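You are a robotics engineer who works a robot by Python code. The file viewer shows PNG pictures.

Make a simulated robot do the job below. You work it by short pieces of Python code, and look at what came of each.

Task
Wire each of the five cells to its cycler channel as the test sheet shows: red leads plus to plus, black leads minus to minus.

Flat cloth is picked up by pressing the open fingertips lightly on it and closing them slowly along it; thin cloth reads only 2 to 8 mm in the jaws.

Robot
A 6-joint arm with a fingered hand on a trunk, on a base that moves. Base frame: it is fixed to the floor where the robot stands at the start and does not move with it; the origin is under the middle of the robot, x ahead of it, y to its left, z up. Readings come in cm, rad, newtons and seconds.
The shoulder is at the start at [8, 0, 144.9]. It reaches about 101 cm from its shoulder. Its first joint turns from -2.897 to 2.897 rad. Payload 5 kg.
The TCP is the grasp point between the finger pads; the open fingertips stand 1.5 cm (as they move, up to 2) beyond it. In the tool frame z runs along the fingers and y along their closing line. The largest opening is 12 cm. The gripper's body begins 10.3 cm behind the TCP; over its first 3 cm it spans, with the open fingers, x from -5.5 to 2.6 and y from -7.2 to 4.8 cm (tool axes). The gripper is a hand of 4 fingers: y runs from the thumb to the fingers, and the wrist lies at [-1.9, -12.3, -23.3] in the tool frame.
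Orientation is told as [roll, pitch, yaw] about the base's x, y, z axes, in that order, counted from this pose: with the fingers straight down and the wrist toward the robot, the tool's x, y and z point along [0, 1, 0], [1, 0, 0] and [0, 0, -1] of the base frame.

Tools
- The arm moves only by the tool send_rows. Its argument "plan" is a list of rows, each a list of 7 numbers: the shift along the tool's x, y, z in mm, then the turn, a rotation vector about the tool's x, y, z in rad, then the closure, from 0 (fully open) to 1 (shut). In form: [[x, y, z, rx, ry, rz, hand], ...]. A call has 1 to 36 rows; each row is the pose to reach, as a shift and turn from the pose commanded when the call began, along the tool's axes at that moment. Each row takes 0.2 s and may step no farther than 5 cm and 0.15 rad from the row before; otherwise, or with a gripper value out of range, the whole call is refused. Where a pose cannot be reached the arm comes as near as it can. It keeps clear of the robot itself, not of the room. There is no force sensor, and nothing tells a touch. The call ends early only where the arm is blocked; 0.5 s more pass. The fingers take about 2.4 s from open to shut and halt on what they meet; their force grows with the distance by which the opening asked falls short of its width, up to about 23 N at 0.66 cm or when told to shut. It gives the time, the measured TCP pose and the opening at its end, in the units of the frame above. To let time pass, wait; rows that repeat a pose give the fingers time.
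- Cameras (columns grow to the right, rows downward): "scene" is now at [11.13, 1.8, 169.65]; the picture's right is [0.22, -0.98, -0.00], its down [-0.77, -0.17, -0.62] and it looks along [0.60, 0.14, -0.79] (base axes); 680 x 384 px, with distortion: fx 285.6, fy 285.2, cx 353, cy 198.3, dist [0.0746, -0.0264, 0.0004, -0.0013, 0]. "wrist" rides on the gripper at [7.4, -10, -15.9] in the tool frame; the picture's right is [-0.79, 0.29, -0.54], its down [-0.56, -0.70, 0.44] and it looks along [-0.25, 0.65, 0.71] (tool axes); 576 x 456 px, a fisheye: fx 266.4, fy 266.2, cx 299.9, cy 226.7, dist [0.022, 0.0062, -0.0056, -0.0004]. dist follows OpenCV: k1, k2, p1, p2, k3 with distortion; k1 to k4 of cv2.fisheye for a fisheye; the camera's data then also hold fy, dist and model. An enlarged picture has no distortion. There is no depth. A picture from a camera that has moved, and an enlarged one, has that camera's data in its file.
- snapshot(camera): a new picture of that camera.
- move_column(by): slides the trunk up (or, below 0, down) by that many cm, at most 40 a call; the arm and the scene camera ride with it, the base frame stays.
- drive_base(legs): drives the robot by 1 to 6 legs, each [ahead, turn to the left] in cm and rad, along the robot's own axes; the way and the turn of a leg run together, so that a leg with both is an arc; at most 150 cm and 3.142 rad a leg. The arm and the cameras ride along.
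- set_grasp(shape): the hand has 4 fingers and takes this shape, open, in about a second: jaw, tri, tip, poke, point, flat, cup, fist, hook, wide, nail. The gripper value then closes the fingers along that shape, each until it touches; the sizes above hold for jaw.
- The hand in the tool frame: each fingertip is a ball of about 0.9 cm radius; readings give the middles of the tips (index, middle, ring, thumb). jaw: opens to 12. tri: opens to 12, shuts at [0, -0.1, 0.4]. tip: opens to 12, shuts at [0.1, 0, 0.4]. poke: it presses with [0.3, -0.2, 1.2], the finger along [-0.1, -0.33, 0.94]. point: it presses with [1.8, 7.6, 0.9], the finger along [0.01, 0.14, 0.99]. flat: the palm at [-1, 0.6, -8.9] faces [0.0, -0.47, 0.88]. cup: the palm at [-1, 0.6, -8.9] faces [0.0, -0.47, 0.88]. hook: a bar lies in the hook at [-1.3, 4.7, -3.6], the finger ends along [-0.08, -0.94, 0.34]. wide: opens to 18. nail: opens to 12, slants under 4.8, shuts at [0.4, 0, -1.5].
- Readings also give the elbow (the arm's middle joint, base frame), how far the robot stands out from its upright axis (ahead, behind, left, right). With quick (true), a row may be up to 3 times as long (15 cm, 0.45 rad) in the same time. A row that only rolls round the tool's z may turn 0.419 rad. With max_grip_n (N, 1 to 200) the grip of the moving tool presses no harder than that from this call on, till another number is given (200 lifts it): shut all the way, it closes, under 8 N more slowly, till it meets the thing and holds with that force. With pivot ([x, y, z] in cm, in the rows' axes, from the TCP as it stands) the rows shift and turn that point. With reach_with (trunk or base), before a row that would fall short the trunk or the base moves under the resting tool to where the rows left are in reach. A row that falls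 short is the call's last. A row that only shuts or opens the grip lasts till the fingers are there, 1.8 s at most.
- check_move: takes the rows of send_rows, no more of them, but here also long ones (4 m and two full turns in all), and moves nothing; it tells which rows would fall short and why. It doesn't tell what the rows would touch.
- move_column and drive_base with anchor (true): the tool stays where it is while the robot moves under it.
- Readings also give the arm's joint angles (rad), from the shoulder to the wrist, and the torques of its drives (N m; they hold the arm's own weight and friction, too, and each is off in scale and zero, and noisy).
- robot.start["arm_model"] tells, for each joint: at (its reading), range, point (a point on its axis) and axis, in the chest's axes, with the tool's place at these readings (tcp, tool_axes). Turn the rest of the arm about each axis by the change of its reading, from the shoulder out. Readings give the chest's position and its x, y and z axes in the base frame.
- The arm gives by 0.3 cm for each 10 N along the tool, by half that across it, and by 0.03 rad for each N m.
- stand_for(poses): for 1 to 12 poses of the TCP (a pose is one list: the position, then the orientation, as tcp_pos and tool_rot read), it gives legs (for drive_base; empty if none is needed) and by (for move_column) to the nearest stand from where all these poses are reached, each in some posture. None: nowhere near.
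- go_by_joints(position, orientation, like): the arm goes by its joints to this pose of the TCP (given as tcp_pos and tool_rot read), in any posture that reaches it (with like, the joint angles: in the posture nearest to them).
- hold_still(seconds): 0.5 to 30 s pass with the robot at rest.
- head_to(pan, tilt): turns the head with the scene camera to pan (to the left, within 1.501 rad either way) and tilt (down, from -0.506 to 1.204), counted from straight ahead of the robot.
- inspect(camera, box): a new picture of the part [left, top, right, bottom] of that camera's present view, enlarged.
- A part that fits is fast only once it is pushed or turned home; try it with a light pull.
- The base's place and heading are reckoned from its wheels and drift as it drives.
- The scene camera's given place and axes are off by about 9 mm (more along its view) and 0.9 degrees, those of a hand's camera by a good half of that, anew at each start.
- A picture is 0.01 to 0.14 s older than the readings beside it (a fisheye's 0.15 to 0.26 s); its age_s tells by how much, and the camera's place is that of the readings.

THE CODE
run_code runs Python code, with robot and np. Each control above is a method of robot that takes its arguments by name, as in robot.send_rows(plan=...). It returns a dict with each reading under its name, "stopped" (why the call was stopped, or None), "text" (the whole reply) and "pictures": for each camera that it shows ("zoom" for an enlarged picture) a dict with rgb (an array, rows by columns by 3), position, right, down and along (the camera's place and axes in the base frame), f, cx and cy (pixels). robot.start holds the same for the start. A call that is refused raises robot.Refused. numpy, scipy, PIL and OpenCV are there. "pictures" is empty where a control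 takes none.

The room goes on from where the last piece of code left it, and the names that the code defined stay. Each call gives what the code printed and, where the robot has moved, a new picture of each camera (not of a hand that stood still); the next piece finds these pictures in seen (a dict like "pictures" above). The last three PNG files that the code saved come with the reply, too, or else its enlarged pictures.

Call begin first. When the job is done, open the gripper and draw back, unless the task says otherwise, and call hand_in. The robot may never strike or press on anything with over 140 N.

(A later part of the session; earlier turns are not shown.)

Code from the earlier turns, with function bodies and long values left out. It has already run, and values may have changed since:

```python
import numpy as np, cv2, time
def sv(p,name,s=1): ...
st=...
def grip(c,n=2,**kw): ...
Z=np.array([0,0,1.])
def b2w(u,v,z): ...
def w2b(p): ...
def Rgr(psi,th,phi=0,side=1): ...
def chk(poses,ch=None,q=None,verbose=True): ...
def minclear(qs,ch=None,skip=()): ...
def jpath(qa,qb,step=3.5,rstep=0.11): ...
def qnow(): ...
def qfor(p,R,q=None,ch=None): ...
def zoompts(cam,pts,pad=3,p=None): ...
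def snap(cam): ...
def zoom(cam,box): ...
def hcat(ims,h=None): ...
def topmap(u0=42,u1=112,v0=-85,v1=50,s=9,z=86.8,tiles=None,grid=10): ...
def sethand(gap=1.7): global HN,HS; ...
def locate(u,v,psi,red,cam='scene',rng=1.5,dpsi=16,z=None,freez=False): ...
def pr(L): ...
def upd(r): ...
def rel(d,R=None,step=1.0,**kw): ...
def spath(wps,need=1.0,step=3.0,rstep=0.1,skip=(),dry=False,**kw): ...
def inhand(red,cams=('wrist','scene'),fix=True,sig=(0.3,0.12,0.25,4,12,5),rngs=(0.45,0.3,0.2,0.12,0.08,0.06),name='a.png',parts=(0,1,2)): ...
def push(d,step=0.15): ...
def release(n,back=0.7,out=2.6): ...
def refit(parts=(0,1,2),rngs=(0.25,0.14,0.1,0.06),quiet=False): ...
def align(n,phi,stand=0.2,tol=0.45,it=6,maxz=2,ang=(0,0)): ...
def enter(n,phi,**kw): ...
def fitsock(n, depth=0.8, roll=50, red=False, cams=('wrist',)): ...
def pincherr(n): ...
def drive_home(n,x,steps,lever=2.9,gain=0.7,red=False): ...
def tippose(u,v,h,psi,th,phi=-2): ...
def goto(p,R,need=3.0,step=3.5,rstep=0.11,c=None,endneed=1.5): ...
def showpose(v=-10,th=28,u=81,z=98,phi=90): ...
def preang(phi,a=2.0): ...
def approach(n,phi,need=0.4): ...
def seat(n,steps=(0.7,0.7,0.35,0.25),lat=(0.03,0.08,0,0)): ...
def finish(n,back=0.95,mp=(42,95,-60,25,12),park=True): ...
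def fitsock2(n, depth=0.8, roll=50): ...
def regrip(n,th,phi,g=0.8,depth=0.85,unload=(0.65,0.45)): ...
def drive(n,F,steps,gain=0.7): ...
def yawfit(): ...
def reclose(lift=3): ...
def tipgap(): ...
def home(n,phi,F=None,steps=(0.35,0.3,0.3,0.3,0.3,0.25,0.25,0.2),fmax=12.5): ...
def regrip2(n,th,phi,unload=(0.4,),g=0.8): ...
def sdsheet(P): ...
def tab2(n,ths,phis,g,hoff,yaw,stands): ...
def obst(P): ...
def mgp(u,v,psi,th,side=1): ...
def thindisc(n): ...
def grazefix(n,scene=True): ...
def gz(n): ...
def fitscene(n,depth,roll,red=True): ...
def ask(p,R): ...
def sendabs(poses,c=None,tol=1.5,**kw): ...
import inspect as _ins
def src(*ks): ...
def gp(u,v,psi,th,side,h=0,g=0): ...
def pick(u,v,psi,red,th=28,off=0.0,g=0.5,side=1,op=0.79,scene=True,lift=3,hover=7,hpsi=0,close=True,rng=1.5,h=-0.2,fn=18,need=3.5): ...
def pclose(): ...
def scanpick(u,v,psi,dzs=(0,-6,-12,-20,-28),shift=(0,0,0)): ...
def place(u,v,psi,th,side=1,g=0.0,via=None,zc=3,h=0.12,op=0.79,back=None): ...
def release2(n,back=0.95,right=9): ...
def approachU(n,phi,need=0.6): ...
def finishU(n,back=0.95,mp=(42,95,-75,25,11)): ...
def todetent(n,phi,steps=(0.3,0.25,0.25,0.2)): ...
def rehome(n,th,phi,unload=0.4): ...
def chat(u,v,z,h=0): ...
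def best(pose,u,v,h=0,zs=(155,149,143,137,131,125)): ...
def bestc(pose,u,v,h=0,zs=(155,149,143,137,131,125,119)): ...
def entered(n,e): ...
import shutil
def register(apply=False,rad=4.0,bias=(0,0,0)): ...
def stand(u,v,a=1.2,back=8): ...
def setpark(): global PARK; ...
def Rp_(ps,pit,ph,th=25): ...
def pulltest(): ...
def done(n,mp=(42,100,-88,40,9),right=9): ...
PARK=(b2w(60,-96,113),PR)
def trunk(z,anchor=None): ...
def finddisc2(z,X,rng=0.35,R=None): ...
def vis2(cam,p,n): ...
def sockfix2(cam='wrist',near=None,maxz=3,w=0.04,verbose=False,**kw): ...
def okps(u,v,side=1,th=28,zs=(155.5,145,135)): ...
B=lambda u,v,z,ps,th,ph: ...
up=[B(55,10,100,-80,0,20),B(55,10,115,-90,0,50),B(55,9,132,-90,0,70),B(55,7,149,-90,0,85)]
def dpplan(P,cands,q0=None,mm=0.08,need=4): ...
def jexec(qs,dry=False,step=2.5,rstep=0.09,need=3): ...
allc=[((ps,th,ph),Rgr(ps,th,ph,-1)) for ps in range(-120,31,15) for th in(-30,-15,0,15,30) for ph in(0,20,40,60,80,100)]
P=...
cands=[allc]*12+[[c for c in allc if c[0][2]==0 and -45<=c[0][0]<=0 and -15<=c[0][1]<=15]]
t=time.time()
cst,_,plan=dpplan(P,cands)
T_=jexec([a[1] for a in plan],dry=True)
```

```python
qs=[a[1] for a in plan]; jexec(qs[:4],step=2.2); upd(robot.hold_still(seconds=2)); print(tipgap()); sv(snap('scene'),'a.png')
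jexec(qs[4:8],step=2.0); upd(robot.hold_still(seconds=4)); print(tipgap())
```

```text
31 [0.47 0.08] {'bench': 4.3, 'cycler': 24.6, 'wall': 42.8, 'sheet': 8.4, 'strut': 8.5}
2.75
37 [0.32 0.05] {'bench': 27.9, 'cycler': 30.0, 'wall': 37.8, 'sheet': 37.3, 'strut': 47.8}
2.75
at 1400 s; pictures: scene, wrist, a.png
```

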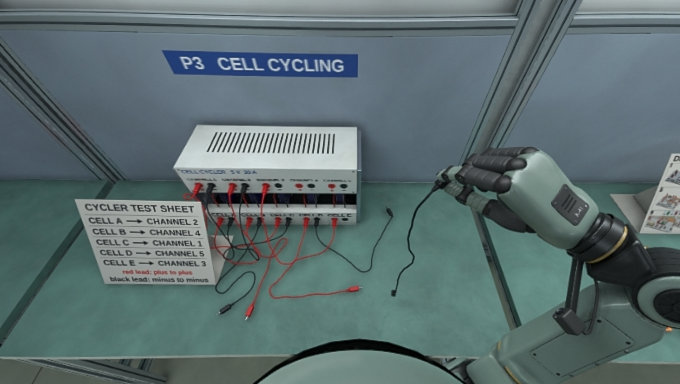

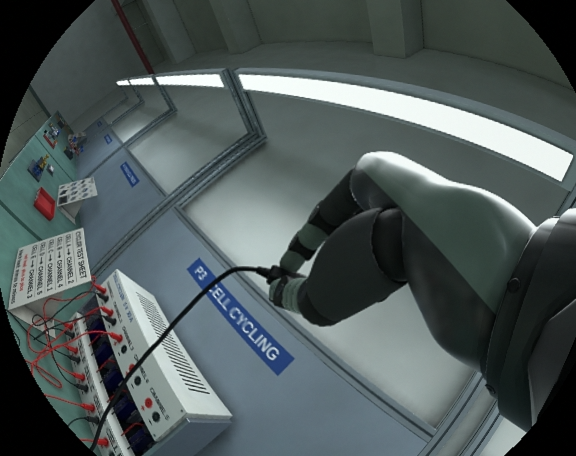

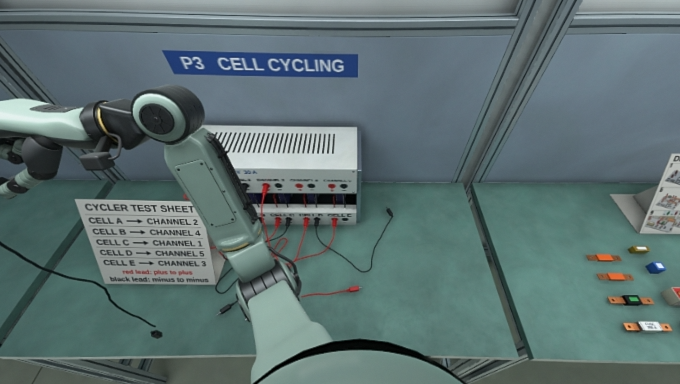

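```python
jexec(qs[8:12],step=1.6); print(tipgap()); sv(topmap(42,100,-90,-30,10),'b.png')
```

```text
36 [0.32 0.04] {'bench': 15.9, 'cycler': 33.8, 'wall': 37.6, 'sheet': 65.7, 'strut': 72.2}
2.63
at 1411 s; pictures: scene, wrist, b.png
```

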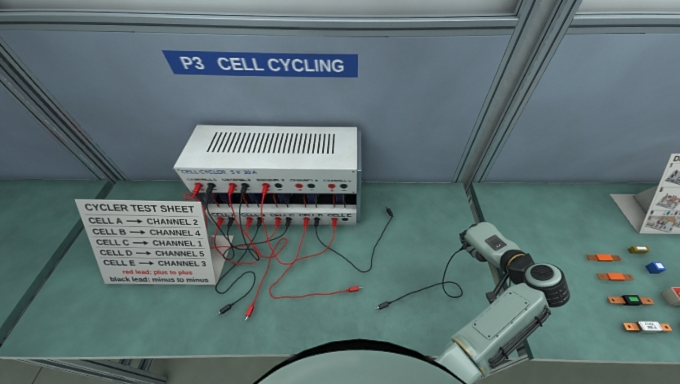

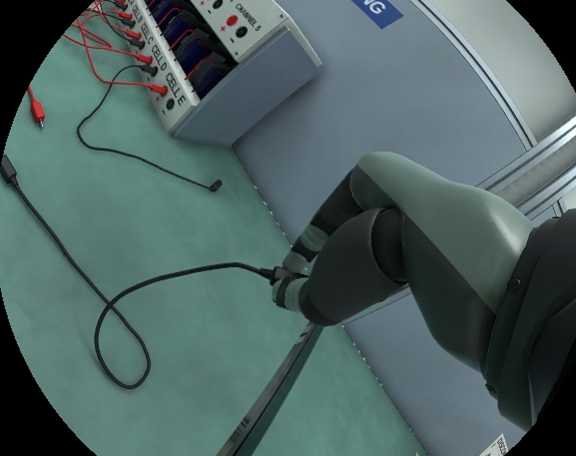

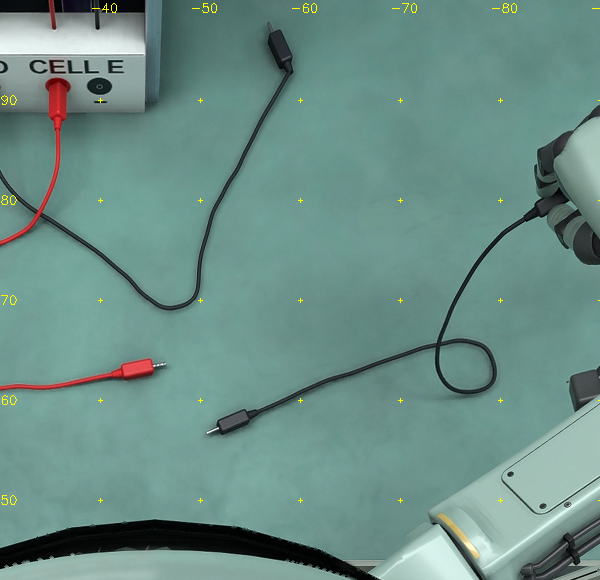

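```python
print('A',okps(78,-70)); print([(ps,th,'%.2f'%qfor(*gp(78,-70,ps,th,-1,1))[1]) for ps in(-20,0,15) for th in(0,10,20)])
place(78,-70,-5,8,side=-1,via=[gp(76,-73,-30,12,-1,8)],zc=2.5,h=0.25)
goto(*PARK,need=4); sv(topmap(42,100,-90,-10,10),'b.png')
```

```text
A             M  T  T  T  T  T  T  T  T  T  T  M  L                    
[(-20, 0, '-9.00'), (-20, 10, '-9.00'), (-20, 20, '0.64'), (0, 0, '-9.00'), (0, 10, '-9.00'), (0, 20, '-9.00'), (15, 0, '-9.00'), (15, 10, '-9.00'), (15, 20, '-9.00')]
Traceback (most recent call last):
  File "code217", line 2, in <module>
    place(78,-70,-5,8,side=-1,via=[gp(76,-73,-30,12,-1,8)],zc=2.5,h=0.25)
    ~~~~~^^^^^^^^^^^^^^^^^^^^^^^^^^^^^^^^^^^^^^^^^^^^^^^^^^^^^^^^^^^^^^^^
  File "code135", line 4, in place
    spath(wps,need=0.3,step=2.5); sockfix(maxz=1); move(p,R,step=0.4)
    ~~~~~^^^^^^^^^^^^^^^^^^^^^^^
Exception: path not reachable None
at 1411 s; pictures: none, as the robot has not moved
```

```python
trunk(144,anchor=True); print([(ps,th,'%.2f'%qfor(*gp(77,-70,ps,th,-1,0))[1]) for ps in(-20,-5) for th in(0,10,20)])
place(77,-70,-12,10,side=-1,via=[gp(75,-73,-30,12,-1,8)],zc=2.5,h=0.25)
goto(*PARK,need=4); sv(topmap(42,100,-90,-10,10),'b.png')
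```

```text
trunk 144.38 tcp [ 70.1 -78.  104. ]
[(-20, 0, '0.34'), (-20, 10, '0.35'), (-20, 20, '0.41'), (-5, 0, '-9.00'), (-5, 10, '0.28'), (-5, 20, '0.30')]
at 1428 s; pictures: scene, wrist, b.png
```

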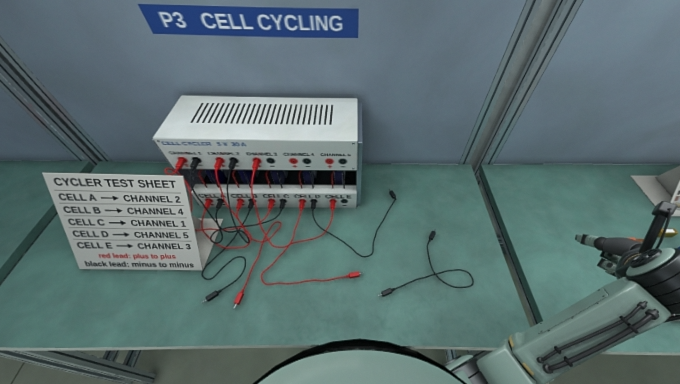

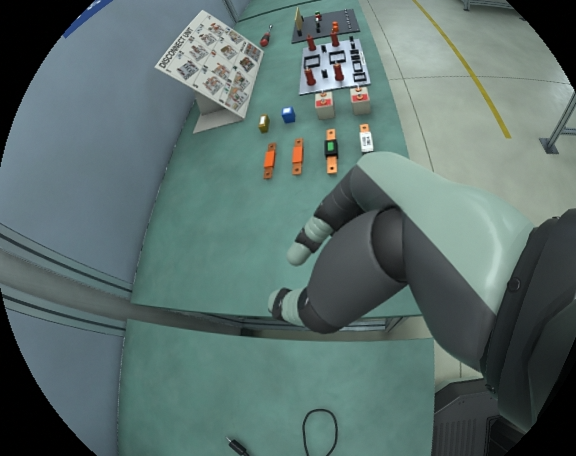

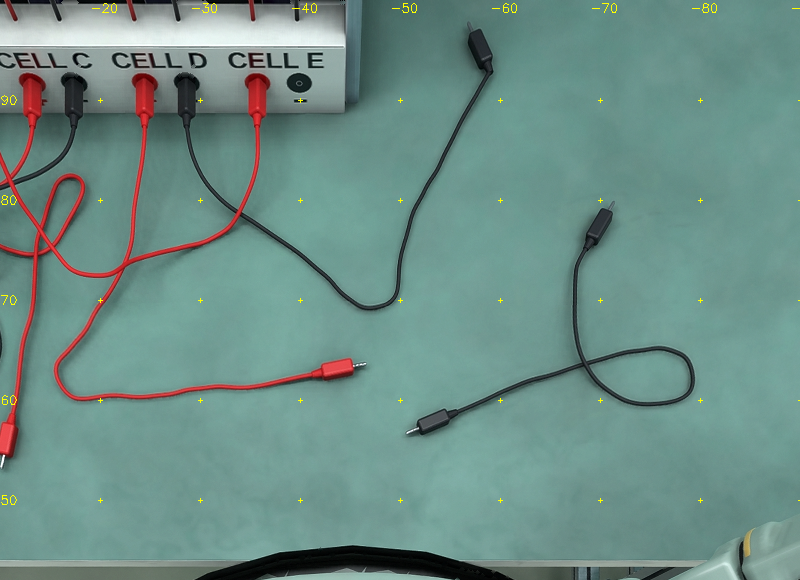

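```python
La=locate(77.5,-70,-30,False); pr(La); scanpick(La['u'],La['v'],La['psi'],(11,5,0))
Lb=locate(58,-53.5,113,False); pr(Lb); scanpick(Lb['u'],Lb['v'],Lb['psi'],(11,5,0,-6,-12))
```

```text
plug u 77.21 v -69.73 psi -29.8 dz 0.00 sc 1.00 [97] inl 0.44
z 155 A ['16:0.63', '22:0.67', '28:0.61', '34:0.56'] B ['-28:-9.00', '-20:-9.00', '-10:-9.00', '0:-9.00', '12:0.63']
z 149 A ['16:0.47', '22:0.53', '28:0.57', '34:0.52'] B ['-28:-9.00', '-20:-9.00', '-10:-9.00', '0:0.54', '12:0.55']
z 144 A ['16:0.35', '22:0.42', '28:0.49', '34:0.51'] B ['-28:-9.00', '-20:-9.00', '-10:-9.00', '0:0.37', '12:0.43']
plug u 57.75 v -53.27 psi 113.0 dz -0.00 sc 0.97 [109] inl 0.96
z 155 A ['16:0.16', '22:0.22', '28:0.28', '34:0.33'] B ['-28:-0.00', '-20:-0.03', '-10:-0.07', '0:-0.11', '12:-0.15']
z 149 A ['16:0.15', '22:0.20', '28:0.25', '34:0.26'] B ['-28:-0.15', '-20:-0.19', '-10:-0.23', '0:-0.28', '12:-0.33']
z 144 A ['16:0.17', '22:0.21', '28:0.21', '34:0.17'] B ['-28:-0.26', '-20:-0.30', '-10:-0.36', '0:-0.41', '12:-0.47']
z 138 A ['16:0.18', '22:0.13', '28:0.09', '34:0.06'] B ['-28:-0.39', '-20:-0.44', '-10:-0.50', '0:-0.56', '12:-0.62']
z 132 A ['16:0.05', '22:0.01', '28:-0.01', '34:-0.04'] B ['-28:-0.49', '-20:-0.55', '-10:-0.62', '0:-0.69', '12:-0.76']
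at 1428 s; pictures: 3569_zoom.png, 3571_zoom.png
```

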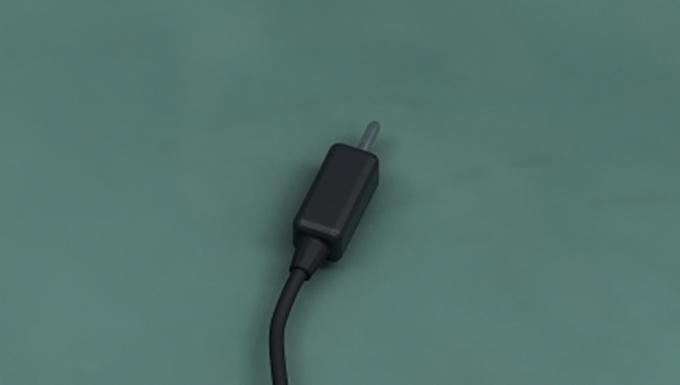

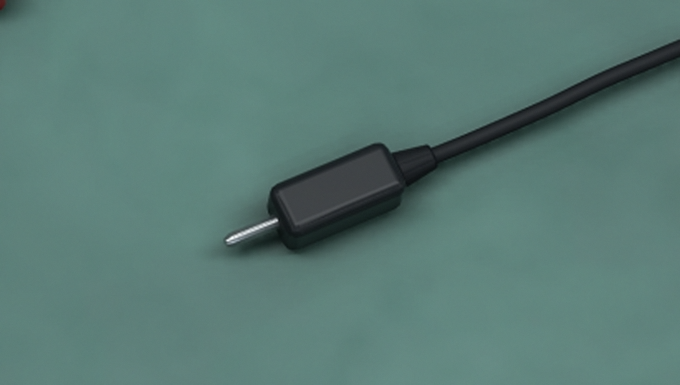

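```python
trunk(153); pick(Lb['u'],Lb['v'],Lb['psi'],False,th=28,hover=6)
wp=[gp(63,-53,110,28,1,6),gp(71,-52,65,28,1,9),gp(72,-48,15,28,1,10),showpose(-43.5)]; spath(wp,dry=True)
```

```text
trunk 152.54 tcp [ 60.  -96.  121.4]
plug u 57.76 v -53.28 psi 113.0 dz -0.00 sc 0.97 [110] inl 0.95
margin 0.27 {'bench': (2.5, 'ring'), 'cycler': (27.2, 'index'), 'wall': (46.0, 'ring'), 'sheet': (54.3, 'index'), 'strut': (61.1, 'index')}
plug u 57.70 v -53.29 psi 112.8 dz -0.00 sc 0.28 [50] inl 0.92
plug u 57.69 v -53.27 psi 112.5 dz -0.00 sc 0.38 [66] inl 0.84
press [ 0.4  2.1 -7. ]
at bench, err mm [-1.173 -1.512  2.317]
gap 0.85 0.76 [0.22, 1.18, 0.47] [0.29, -1.62, 0.38]
yaw in pinch -0.1 score 70 c [ 0.514 -0.354  1.096]
37 (np.float64(0.07476361377683638), np.float64(0.19157143376637453)) {'bench': (3.9, 'tips', 0), 'cycler': (6.9, 'tips', 36), 'wall': (29.4, 'tips', 36), 'sheet': (38.8, 'cam', 19), 'strut': (46.4, 'cam', 19)}
at 1440 s; pictures: scene, wrist, a.png
```

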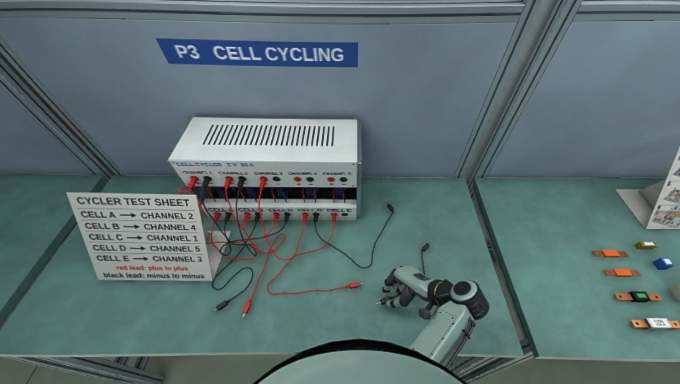

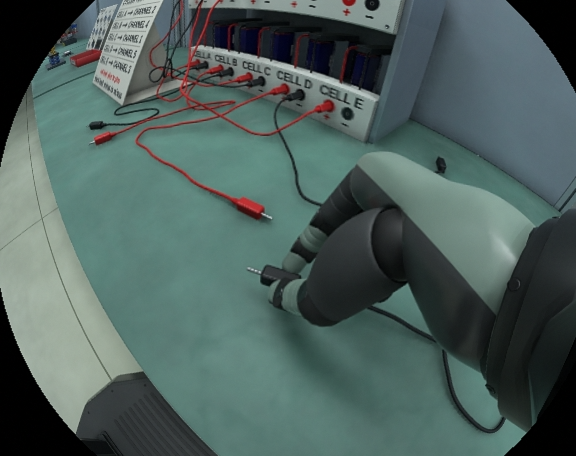

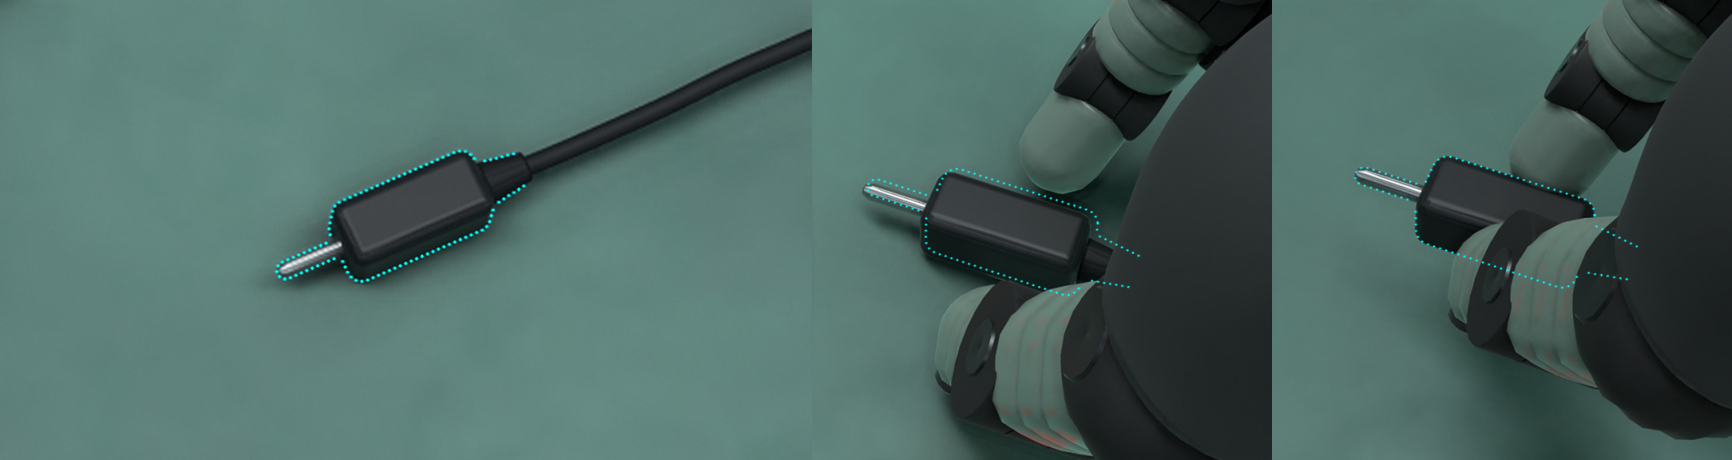

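```python
spath(wp); inhand(False,sig=(0.3,0.15,0.3,4,12,8),name='b.png'); print(tipgap()); tab2('E-',(28,),(46,50,54),0.5,-0.42,0,(-1.4,0.3))
```

```text
fix [(4, [-0.0, 2.4, -1.5], 0.05), (6, [1.5, 0.3, -1.3], 0.03)]
inhand c [ 0.595 -0.487  0.915] th 24.6 yaw 1.3 roll 2.4 tip [ 3.313 -0.419  2.16 ] [90, 67] inl 0.73
2.8
E- g 0.5 yaw 0 (-1.4, 0.3) (46, 50, 54)
 28   2.0 ben ring 0.53|  1.7 ben ring 0.54|  1.4 ben ring 0.54|
at 1448 s; pictures: scene, wrist, b.png
```

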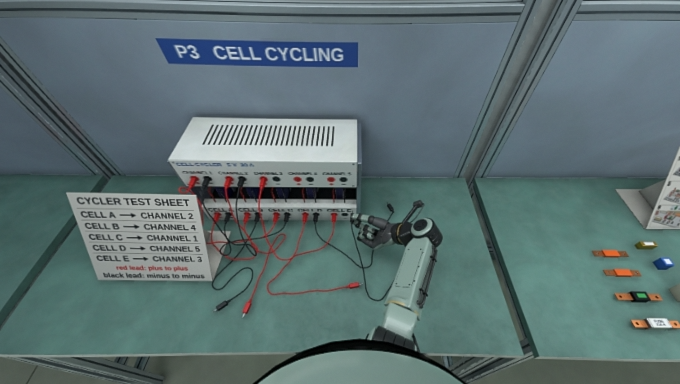

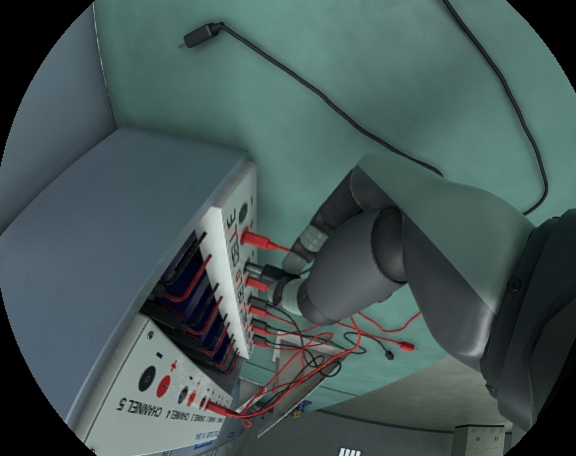

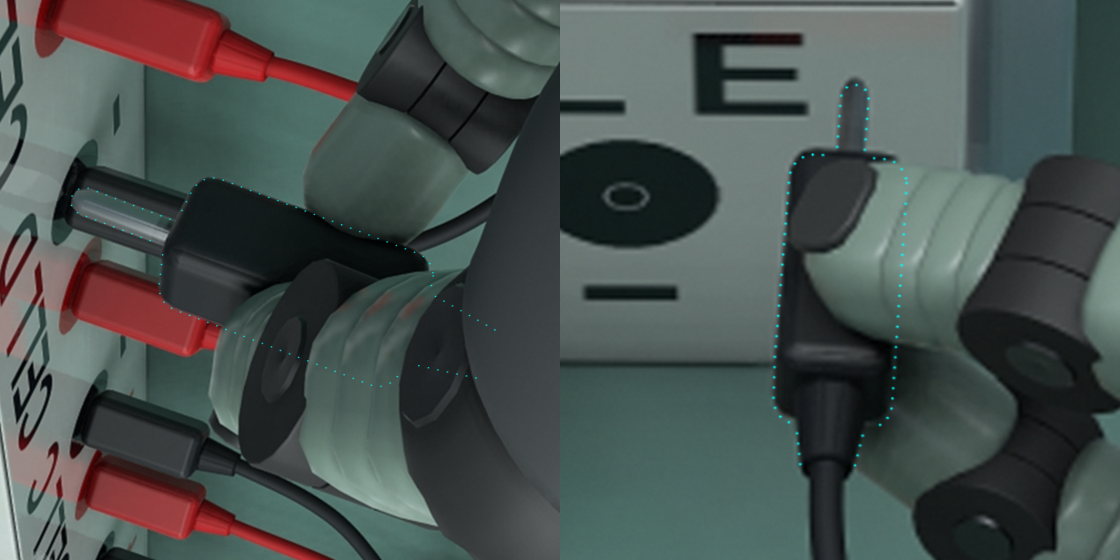

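```python
s=_ins.getsource(sockfix2).replace("    for g in list(dict.fromkeys(n[0] for n in ns))[:maxz+2]:","""    gs=list(dict.fromkeys(n[0] for n in ns)); a_=[g for g in gs if (g in 'ABCDE')==(gs[0] in 'ABCDE')]; b_=[g for g in gs if g not in a_]; order=[]
    while a_ or b_: order+=a_[:1]+b_[:1]; a_=a_[1:]; b_=b_[1:]
    for g in order[:maxz+3]:""").replace("D['inl']>0.45","D['inl']>0.5")
exec(s); open('sockfix2_src.py','w').write(s); sockfix=sockfix2
upd(robot.hold_still(seconds=0.5)); print(sockfix(verbose=True)); st.pl=(np.array([0.5,-0.35,1.12]),st.pl[1])
inhand(False,sig=(0.3,0.15,0.3,4,12,8),name='b.png')
```

```text
E- inl 0.94 ev 25.8 dr 0.004 [-0.01  0.02]
    E+ inl 0.80 ev 27.1 dr 0.008 None
    5- inl 0.72 ev 17.7 dr -0.000 [-0.01  0.03]
    5+ inl 0.71 ev 11.9 dr 0.003 [ 0.03 -0.02]
    D- inl 0.78 ev 23.5 dr 0.006 None
    D+ inl 0.64 ev 12.4 dr 0.006 None
{'n': ['E-', 'E+', '5-', '5+', 'D-', 'D+'], 'd': array([-0.67 ,  0.315,  0.882]), 'rms': 0.016075756578370536, 'rot': array([-0.095, -0.107, -0.068])}
fix [(6, [0.0, 0.1, 0.0], 0.02), (6, [1.3, 0.4, -1.2], 0.03)]
inhand c [ 0.53  -0.363  1.112] th 25.1 yaw 0.8 roll 2.0 tip [ 3.239 -0.323  2.378] [86, 86] inl 0.83
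at 1449 s; pictures: scene, wrist, b.png
```

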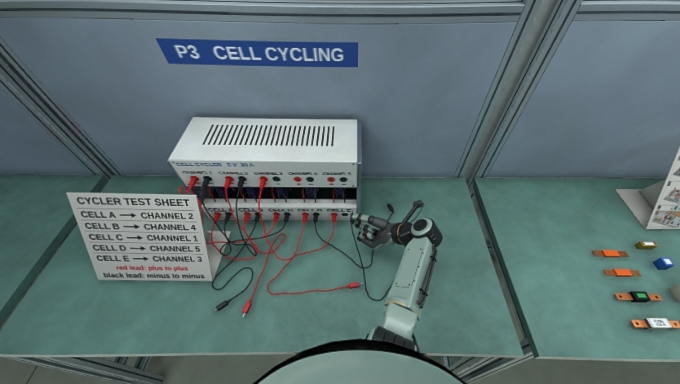

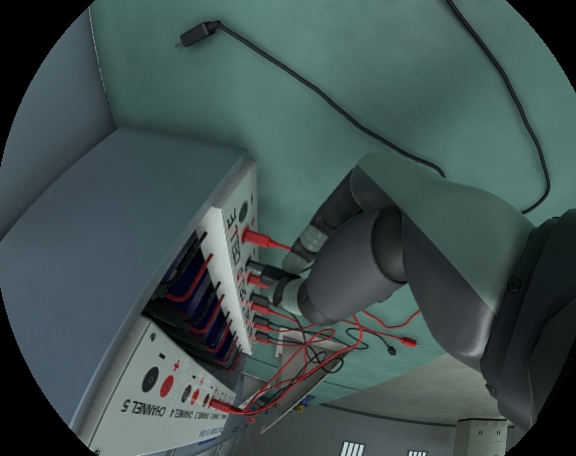

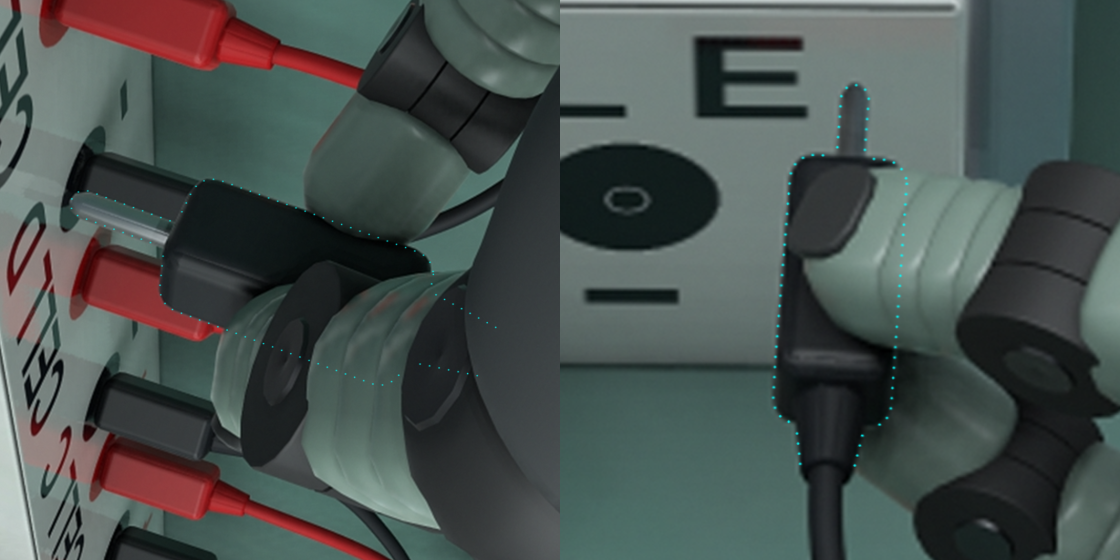

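```python
e=approach('E-',50); shutil.copy('a.png','b.png')
if entered('E-',e): todetent('E-',50)
```

```text
refit x mm [-0.41 -0.5  -1.23] tip shift [-0.74 -1.51  0.59] [72] inl 0.75
  tip err mm [-7.38  0.75  0.89] ang [ 1.1 -0.6] E-E+D-D+ rms 0.02
  refit x mm [ 0.11  0.07 -0.27] tip shift [ 0.05 -0.18  0.12] [78] inl 0.82
  tip err mm [-3.13  0.13 -1.  ] ang [-0.9 -1.4] E-E+D-D+ rms 0.01
  tip err mm [-1.14  0.13  0.5 ] ang [-1.  -1.4] E-E+D-D+ rms 0.01
  refit x mm [-0.5   0.02 -0.2 ] tip shift [-0.51 -0.12 -0.12] [45] inl 0.89
entered [ 2.922 -0.231  0.667] [-0.597 -1.366] F [ 4.044  1.477 -2.813]
   E- depth mm 3.1 tilt 1.2 roll 49.0 [42] inl 0.93
   E- depth mm 4.1 tilt 0.4 roll 49.5 [42] inl 0.91
   push 0.3 lat [-0.3 -0.7] F [ 5.4  1.1 -2.8] 4 [0.22, 0.99, 0.52] [0.21, -1.64, 0.25]
   E- depth mm 6.5 tilt -0.9 roll 48.4 [42] inl 0.88
   push 0.25 lat [ 0.  -0.4] F [ 4.4  0.8 -1. ] 4 [0.22, 0.99, 0.52] [0.21, -1.64, 0.25]
   E- depth mm 8.0 tilt -0.2 roll 48.3 [42] inl 0.93
   push 0.25 lat [ 0.4 -0.1] F [ 8.2  2.3 -3.6] 4 [0.22, 0.99, 0.52] [0.22, -1.5, 0.3]
gap 2.65 2.49
at 1457 s; pictures: scene, wrist, b.png, a.png
```

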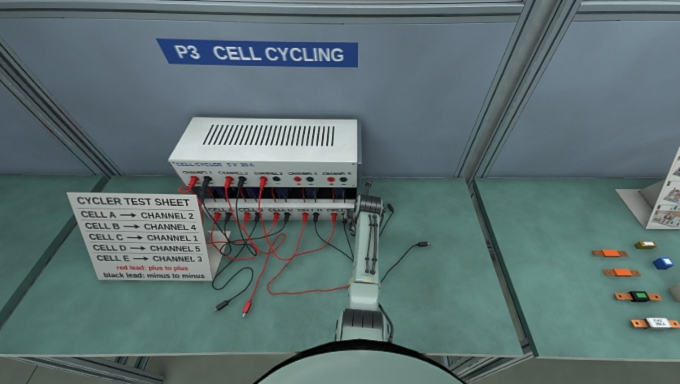

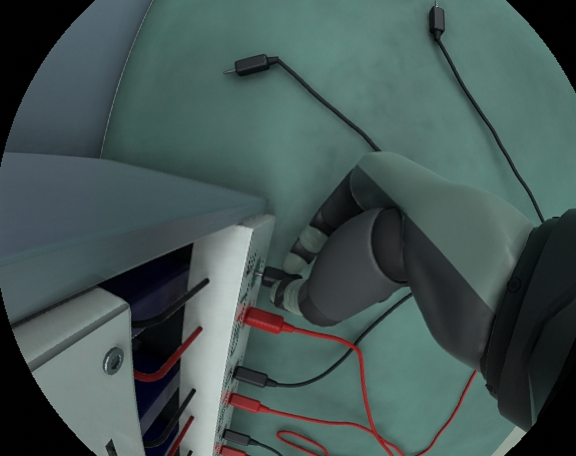

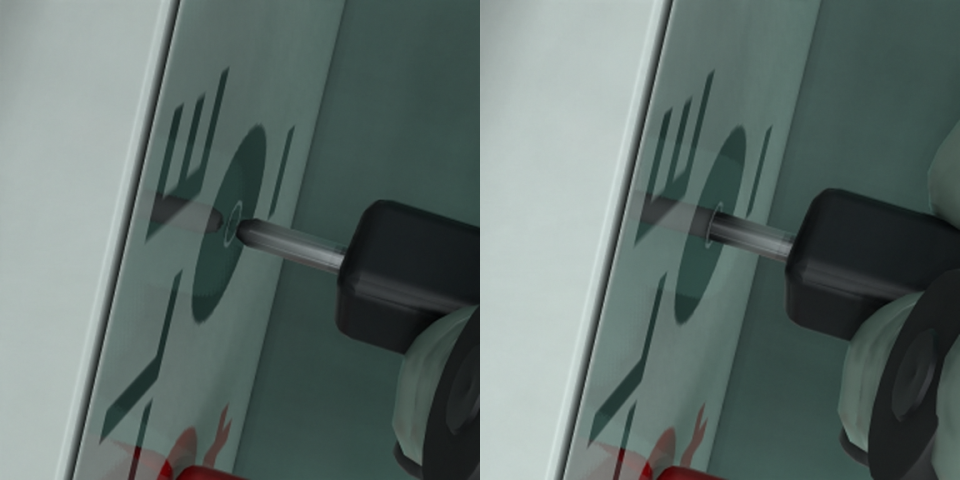

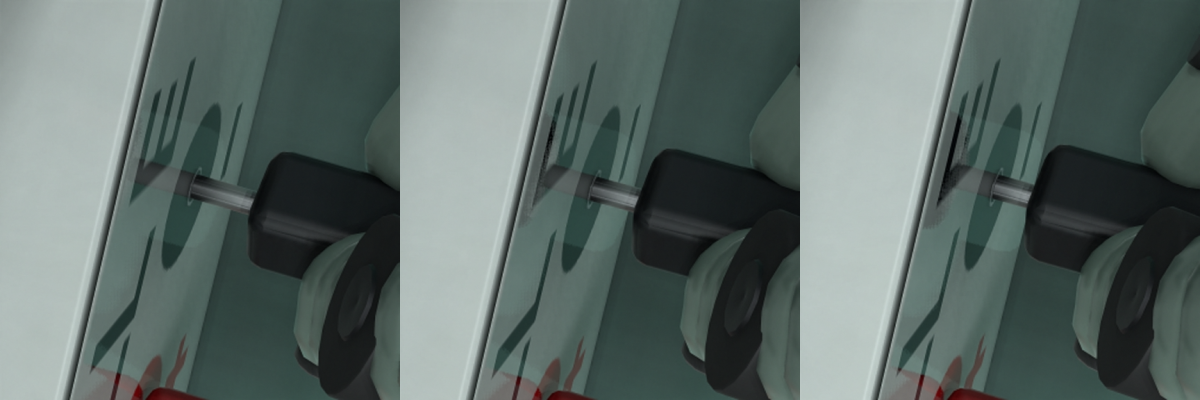

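```python
res=rehome('E-',30,48,unload=0.25)
```

```text
unloaded [ 3.741  1.052 -1.932]
unloaded [ 0.214  0.31  -0.872]
   E- depth mm 8.2 tilt 0.6 roll 49.7 [73] inl 0.97
regrip err [-0.634 -0.529 -0.249]
   E- depth mm 8.1 tilt -3.3 roll 46.1 [78] inl 0.87
2.69 [ 0.728 -0.121  0.847]
   E- depth mm 8.2 tilt -1.5 roll 48.2 [75] inl 0.93
   push 0.35 lat [1.  0.5] F [6.2 1.4 2.6] 4 [0.15, 1.33, 0.49] [-0.04, -1.43, 0.19]
   E- depth mm 8.7 tilt -1.5 roll 47.9 [75] inl 0.95
   push 0.3 lat [0.4 0.3] F [9.4 1.5 2.3] 4 [0.15, 1.33, 0.49] [-0.08, -1.41, 0.23]
   E- depth mm 12.2 tilt -0.9 roll 48.1 [75] inl 0.99
   push 0.3 lat [0.4 0.5] F [9.3 2.3 1.6] 4 [0.15, 1.33, 0.49] [-0.08, -1.41, 0.23]
   E- depth mm 13.7 tilt -1.2 roll 48.9 [75] inl 1.00
   push 0.3 lat [0. 0.] F [11.1  1.7  2.4] 4 [0.15, 1.33, 0.49] [-0.08, -1.41, 0.23]
RESULT home
at 1466 s; pictures: scene, wrist, b.png, a.png
```

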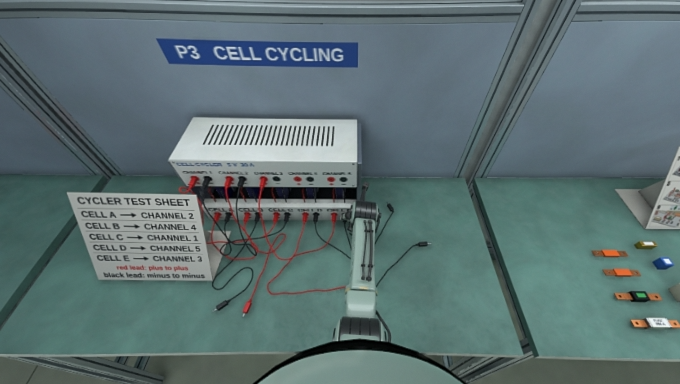

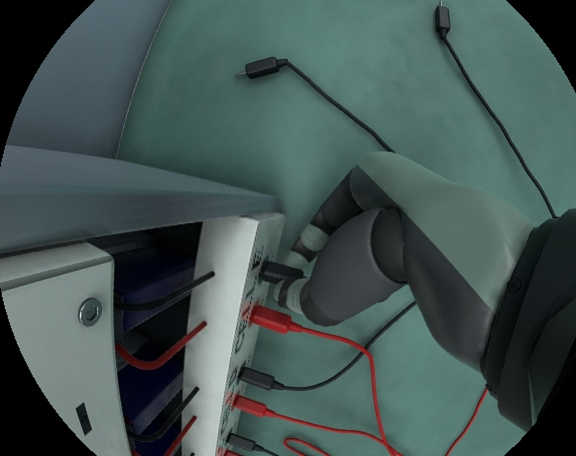

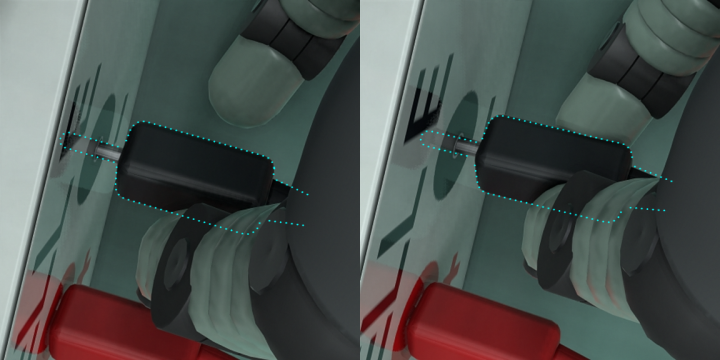

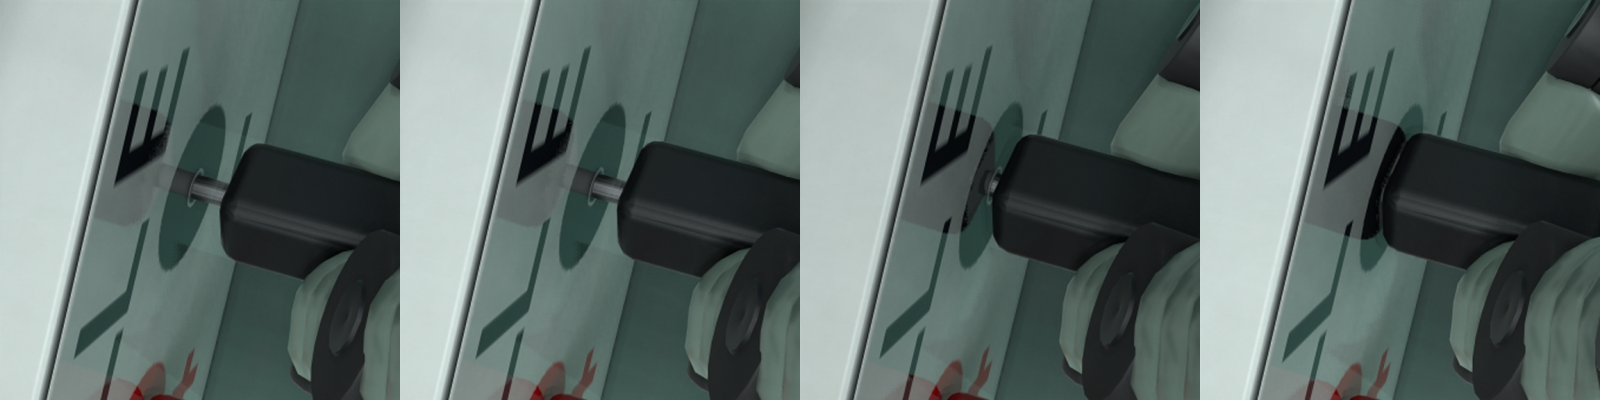

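```python
push(0.2); done('E-',mp=(42,100,-88,15,10))
```

```text
push to pull N [14.3, 6.7, 2.6, 1.3, -2.6]
at 1480 s; pictures: scene, wrist, a.png, b.png
```

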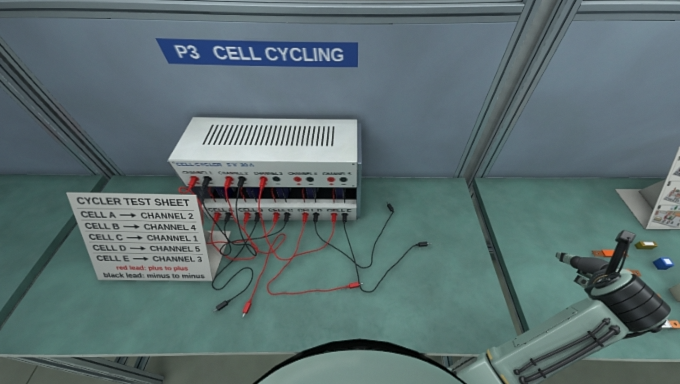

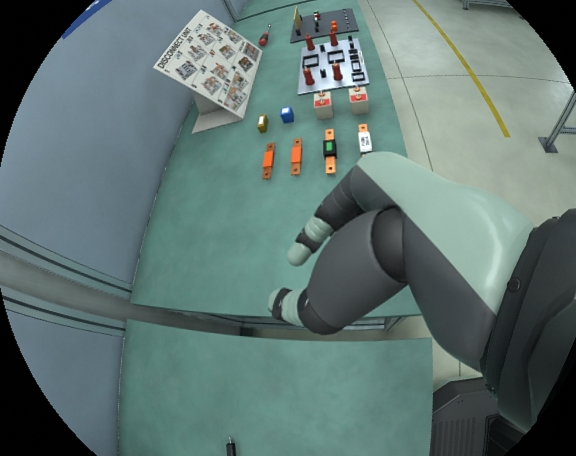

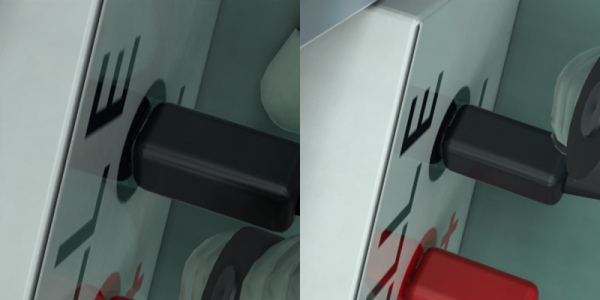

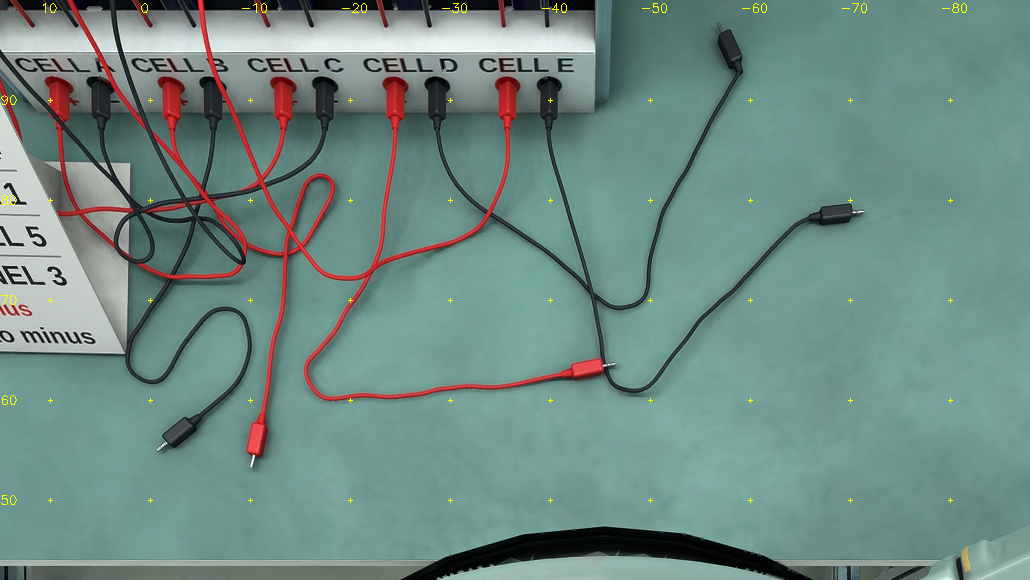

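```python
L=locate(78.6,-68.5,-85,False); pr(L); scanpick(L['u'],L['v'],L['psi'],(3,-3,-8,-14))
trunk(146); pick(L['u'],L['v'],L['psi'],False,th=10,g=0,side=-1,h=-0.05)
print([(ps,'%.2f'%qfor(*gp(76,-60,ps,10,-1,0))[1]) for ps in(-20,-5,10)])
```

```text
plug u 78.46 v -68.45 psi -83.6 dz -0.00 sc 1.00 [103] inl 0.67
z 155 A ['16:-9.00', '22:-9.00', '28:-9.00', '34:-9.00'] B ['-28:-9.00', '-20:0.58', '-10:0.70', '0:0.60', '12:0.51']
z 149 A ['16:-9.00', '22:-9.00', '28:-9.00', '34:-9.00'] B ['-28:0.69', '-20:0.75', '-10:0.65', '0:0.58', '12:0.50']
z 144 A ['16:-9.00', '22:-9.00', '28:-9.00', '34:-9.00'] B ['-28:0.61', '-20:0.64', '-10:0.65', '0:0.58', '12:0.50']
z 138 A ['16:-9.00', '22:0.05', '28:-0.01', '34:-0.11'] B ['-28:0.48', '-20:0.50', '-10:0.55', '0:0.60', '12:0.53']
trunk 146.36 tcp [ 59.9 -96.1 106.6]
plug u 78.43 v -68.47 psi -83.6 dz 0.00 sc 0.99 [103] inl 0.68
margin 0.51 {'bench': (2.8, 'index'), 'cycler': (19.8, 'index'), 'wall': (28.1, 'ring'), 'sheet': (56.8, 'upper'), 'strut': (62.9, 'upper')}
plug u 78.04 v -68.26 psi -84.8 dz 0.00 sc 0.82 [75] inl 0.66
plug u 78.26 v -68.38 psi -83.9 dz -0.00 sc 0.87 [81] inl 0.72
press [-0.6 -0.9 -0.4]
at bench, err mm [0.282 0.215 0.624]
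gap 0.91 0.98 [0.18, 1.28, 0.49] [0.0, -1.51, 0.35]
[(-20, '0.38'), (-5, '0.26'), (10, '0.18')]
at 1491 s; pictures: scene, wrist, a.png
```

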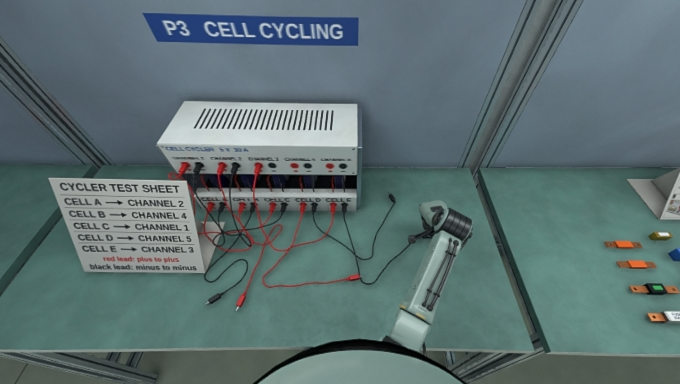

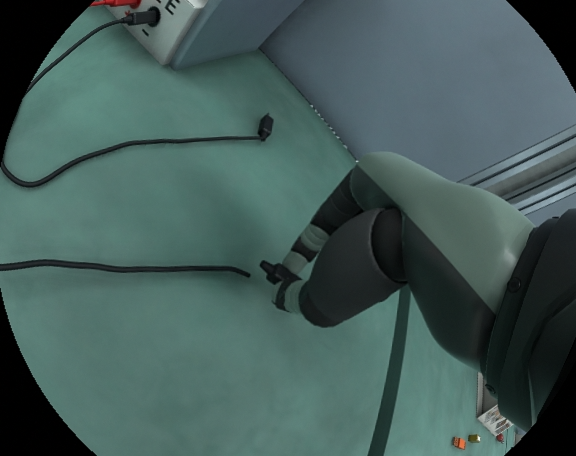

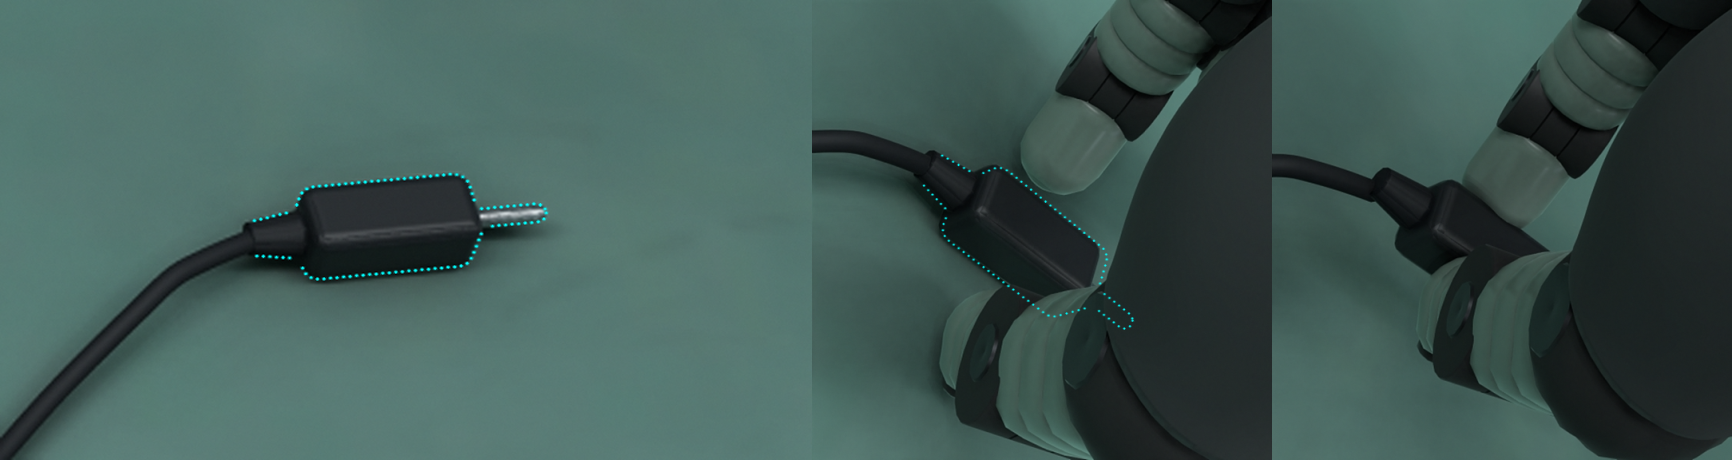

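```python
upd(robot.hold_still(seconds=1)); a=zoom('wrist',[200,215,330,320]); b=zoompts('scene',[b2w(u,v,z) for u in(72,82) for v in(-72,-58) for z in(86,92)]); sv(hcat([a,b],480),'a.png')
```

```text
at 1493 s; pictures: scene, wrist, a.png
```

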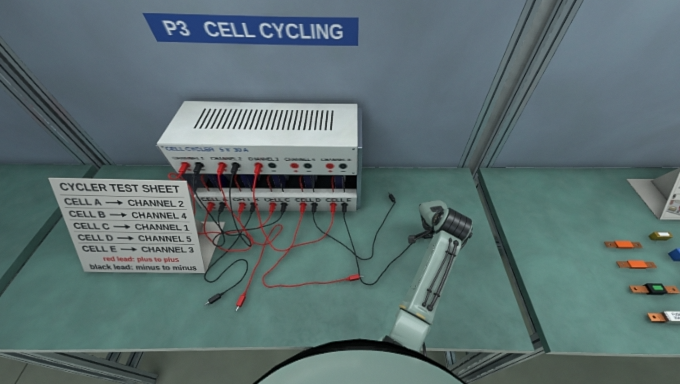

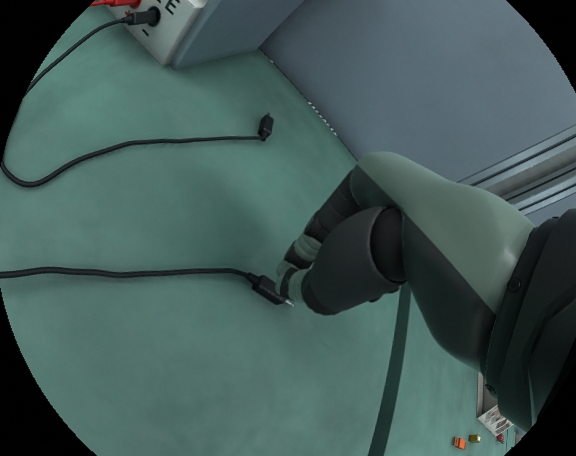

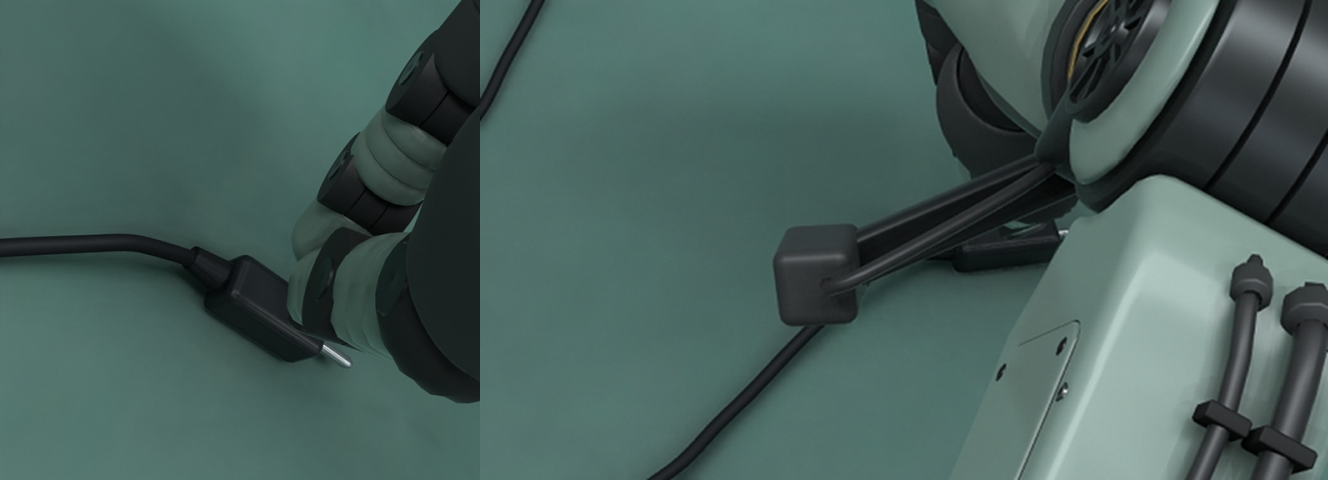

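```python
rel(Z*5,step=2); grip(0.79); sethand(2.5); goto(*PARK,need=4)
L=locate(78.5,-68.5,-85,False); pr(L)
pick(L['u'],L['v'],L['psi'],False,th=0,g=0,side=-1,h=-0.25,lift=1.5); upd(robot.hold_still(seconds=0.7)); print(tipgap())
```

```text
plug u 78.15 v -68.99 psi -82.0 dz -0.00 sc 1.00 [104] inl 0.69
plug u 78.15 v -68.99 psi -81.9 dz 0.00 sc 1.00 [104] inl 0.69
margin 0.59 {'bench': (2.9, 'index'), 'cycler': (21.8, 'index'), 'wall': (28.1, 'ring'), 'sheet': (58.5, 'upper'), 'strut': (64.8, 'upper')}
plug u 78.12 v -68.95 psi -82.2 dz 0.00 sc 0.88 [73] inl 0.72
plug u 78.09 v -68.94 psi -82.3 dz -0.00 sc 0.75 [76] inl 0.77
press [ 1.2  0.3 -5.3]
at bench, err mm [0.471 0.062 1.363]
gap 0.81 0.84 [0.23, 1.06, 0.48] [0.01, -1.48, 0.33]
2.54
at 1511 s; pictures: scene, wrist, a.png
```

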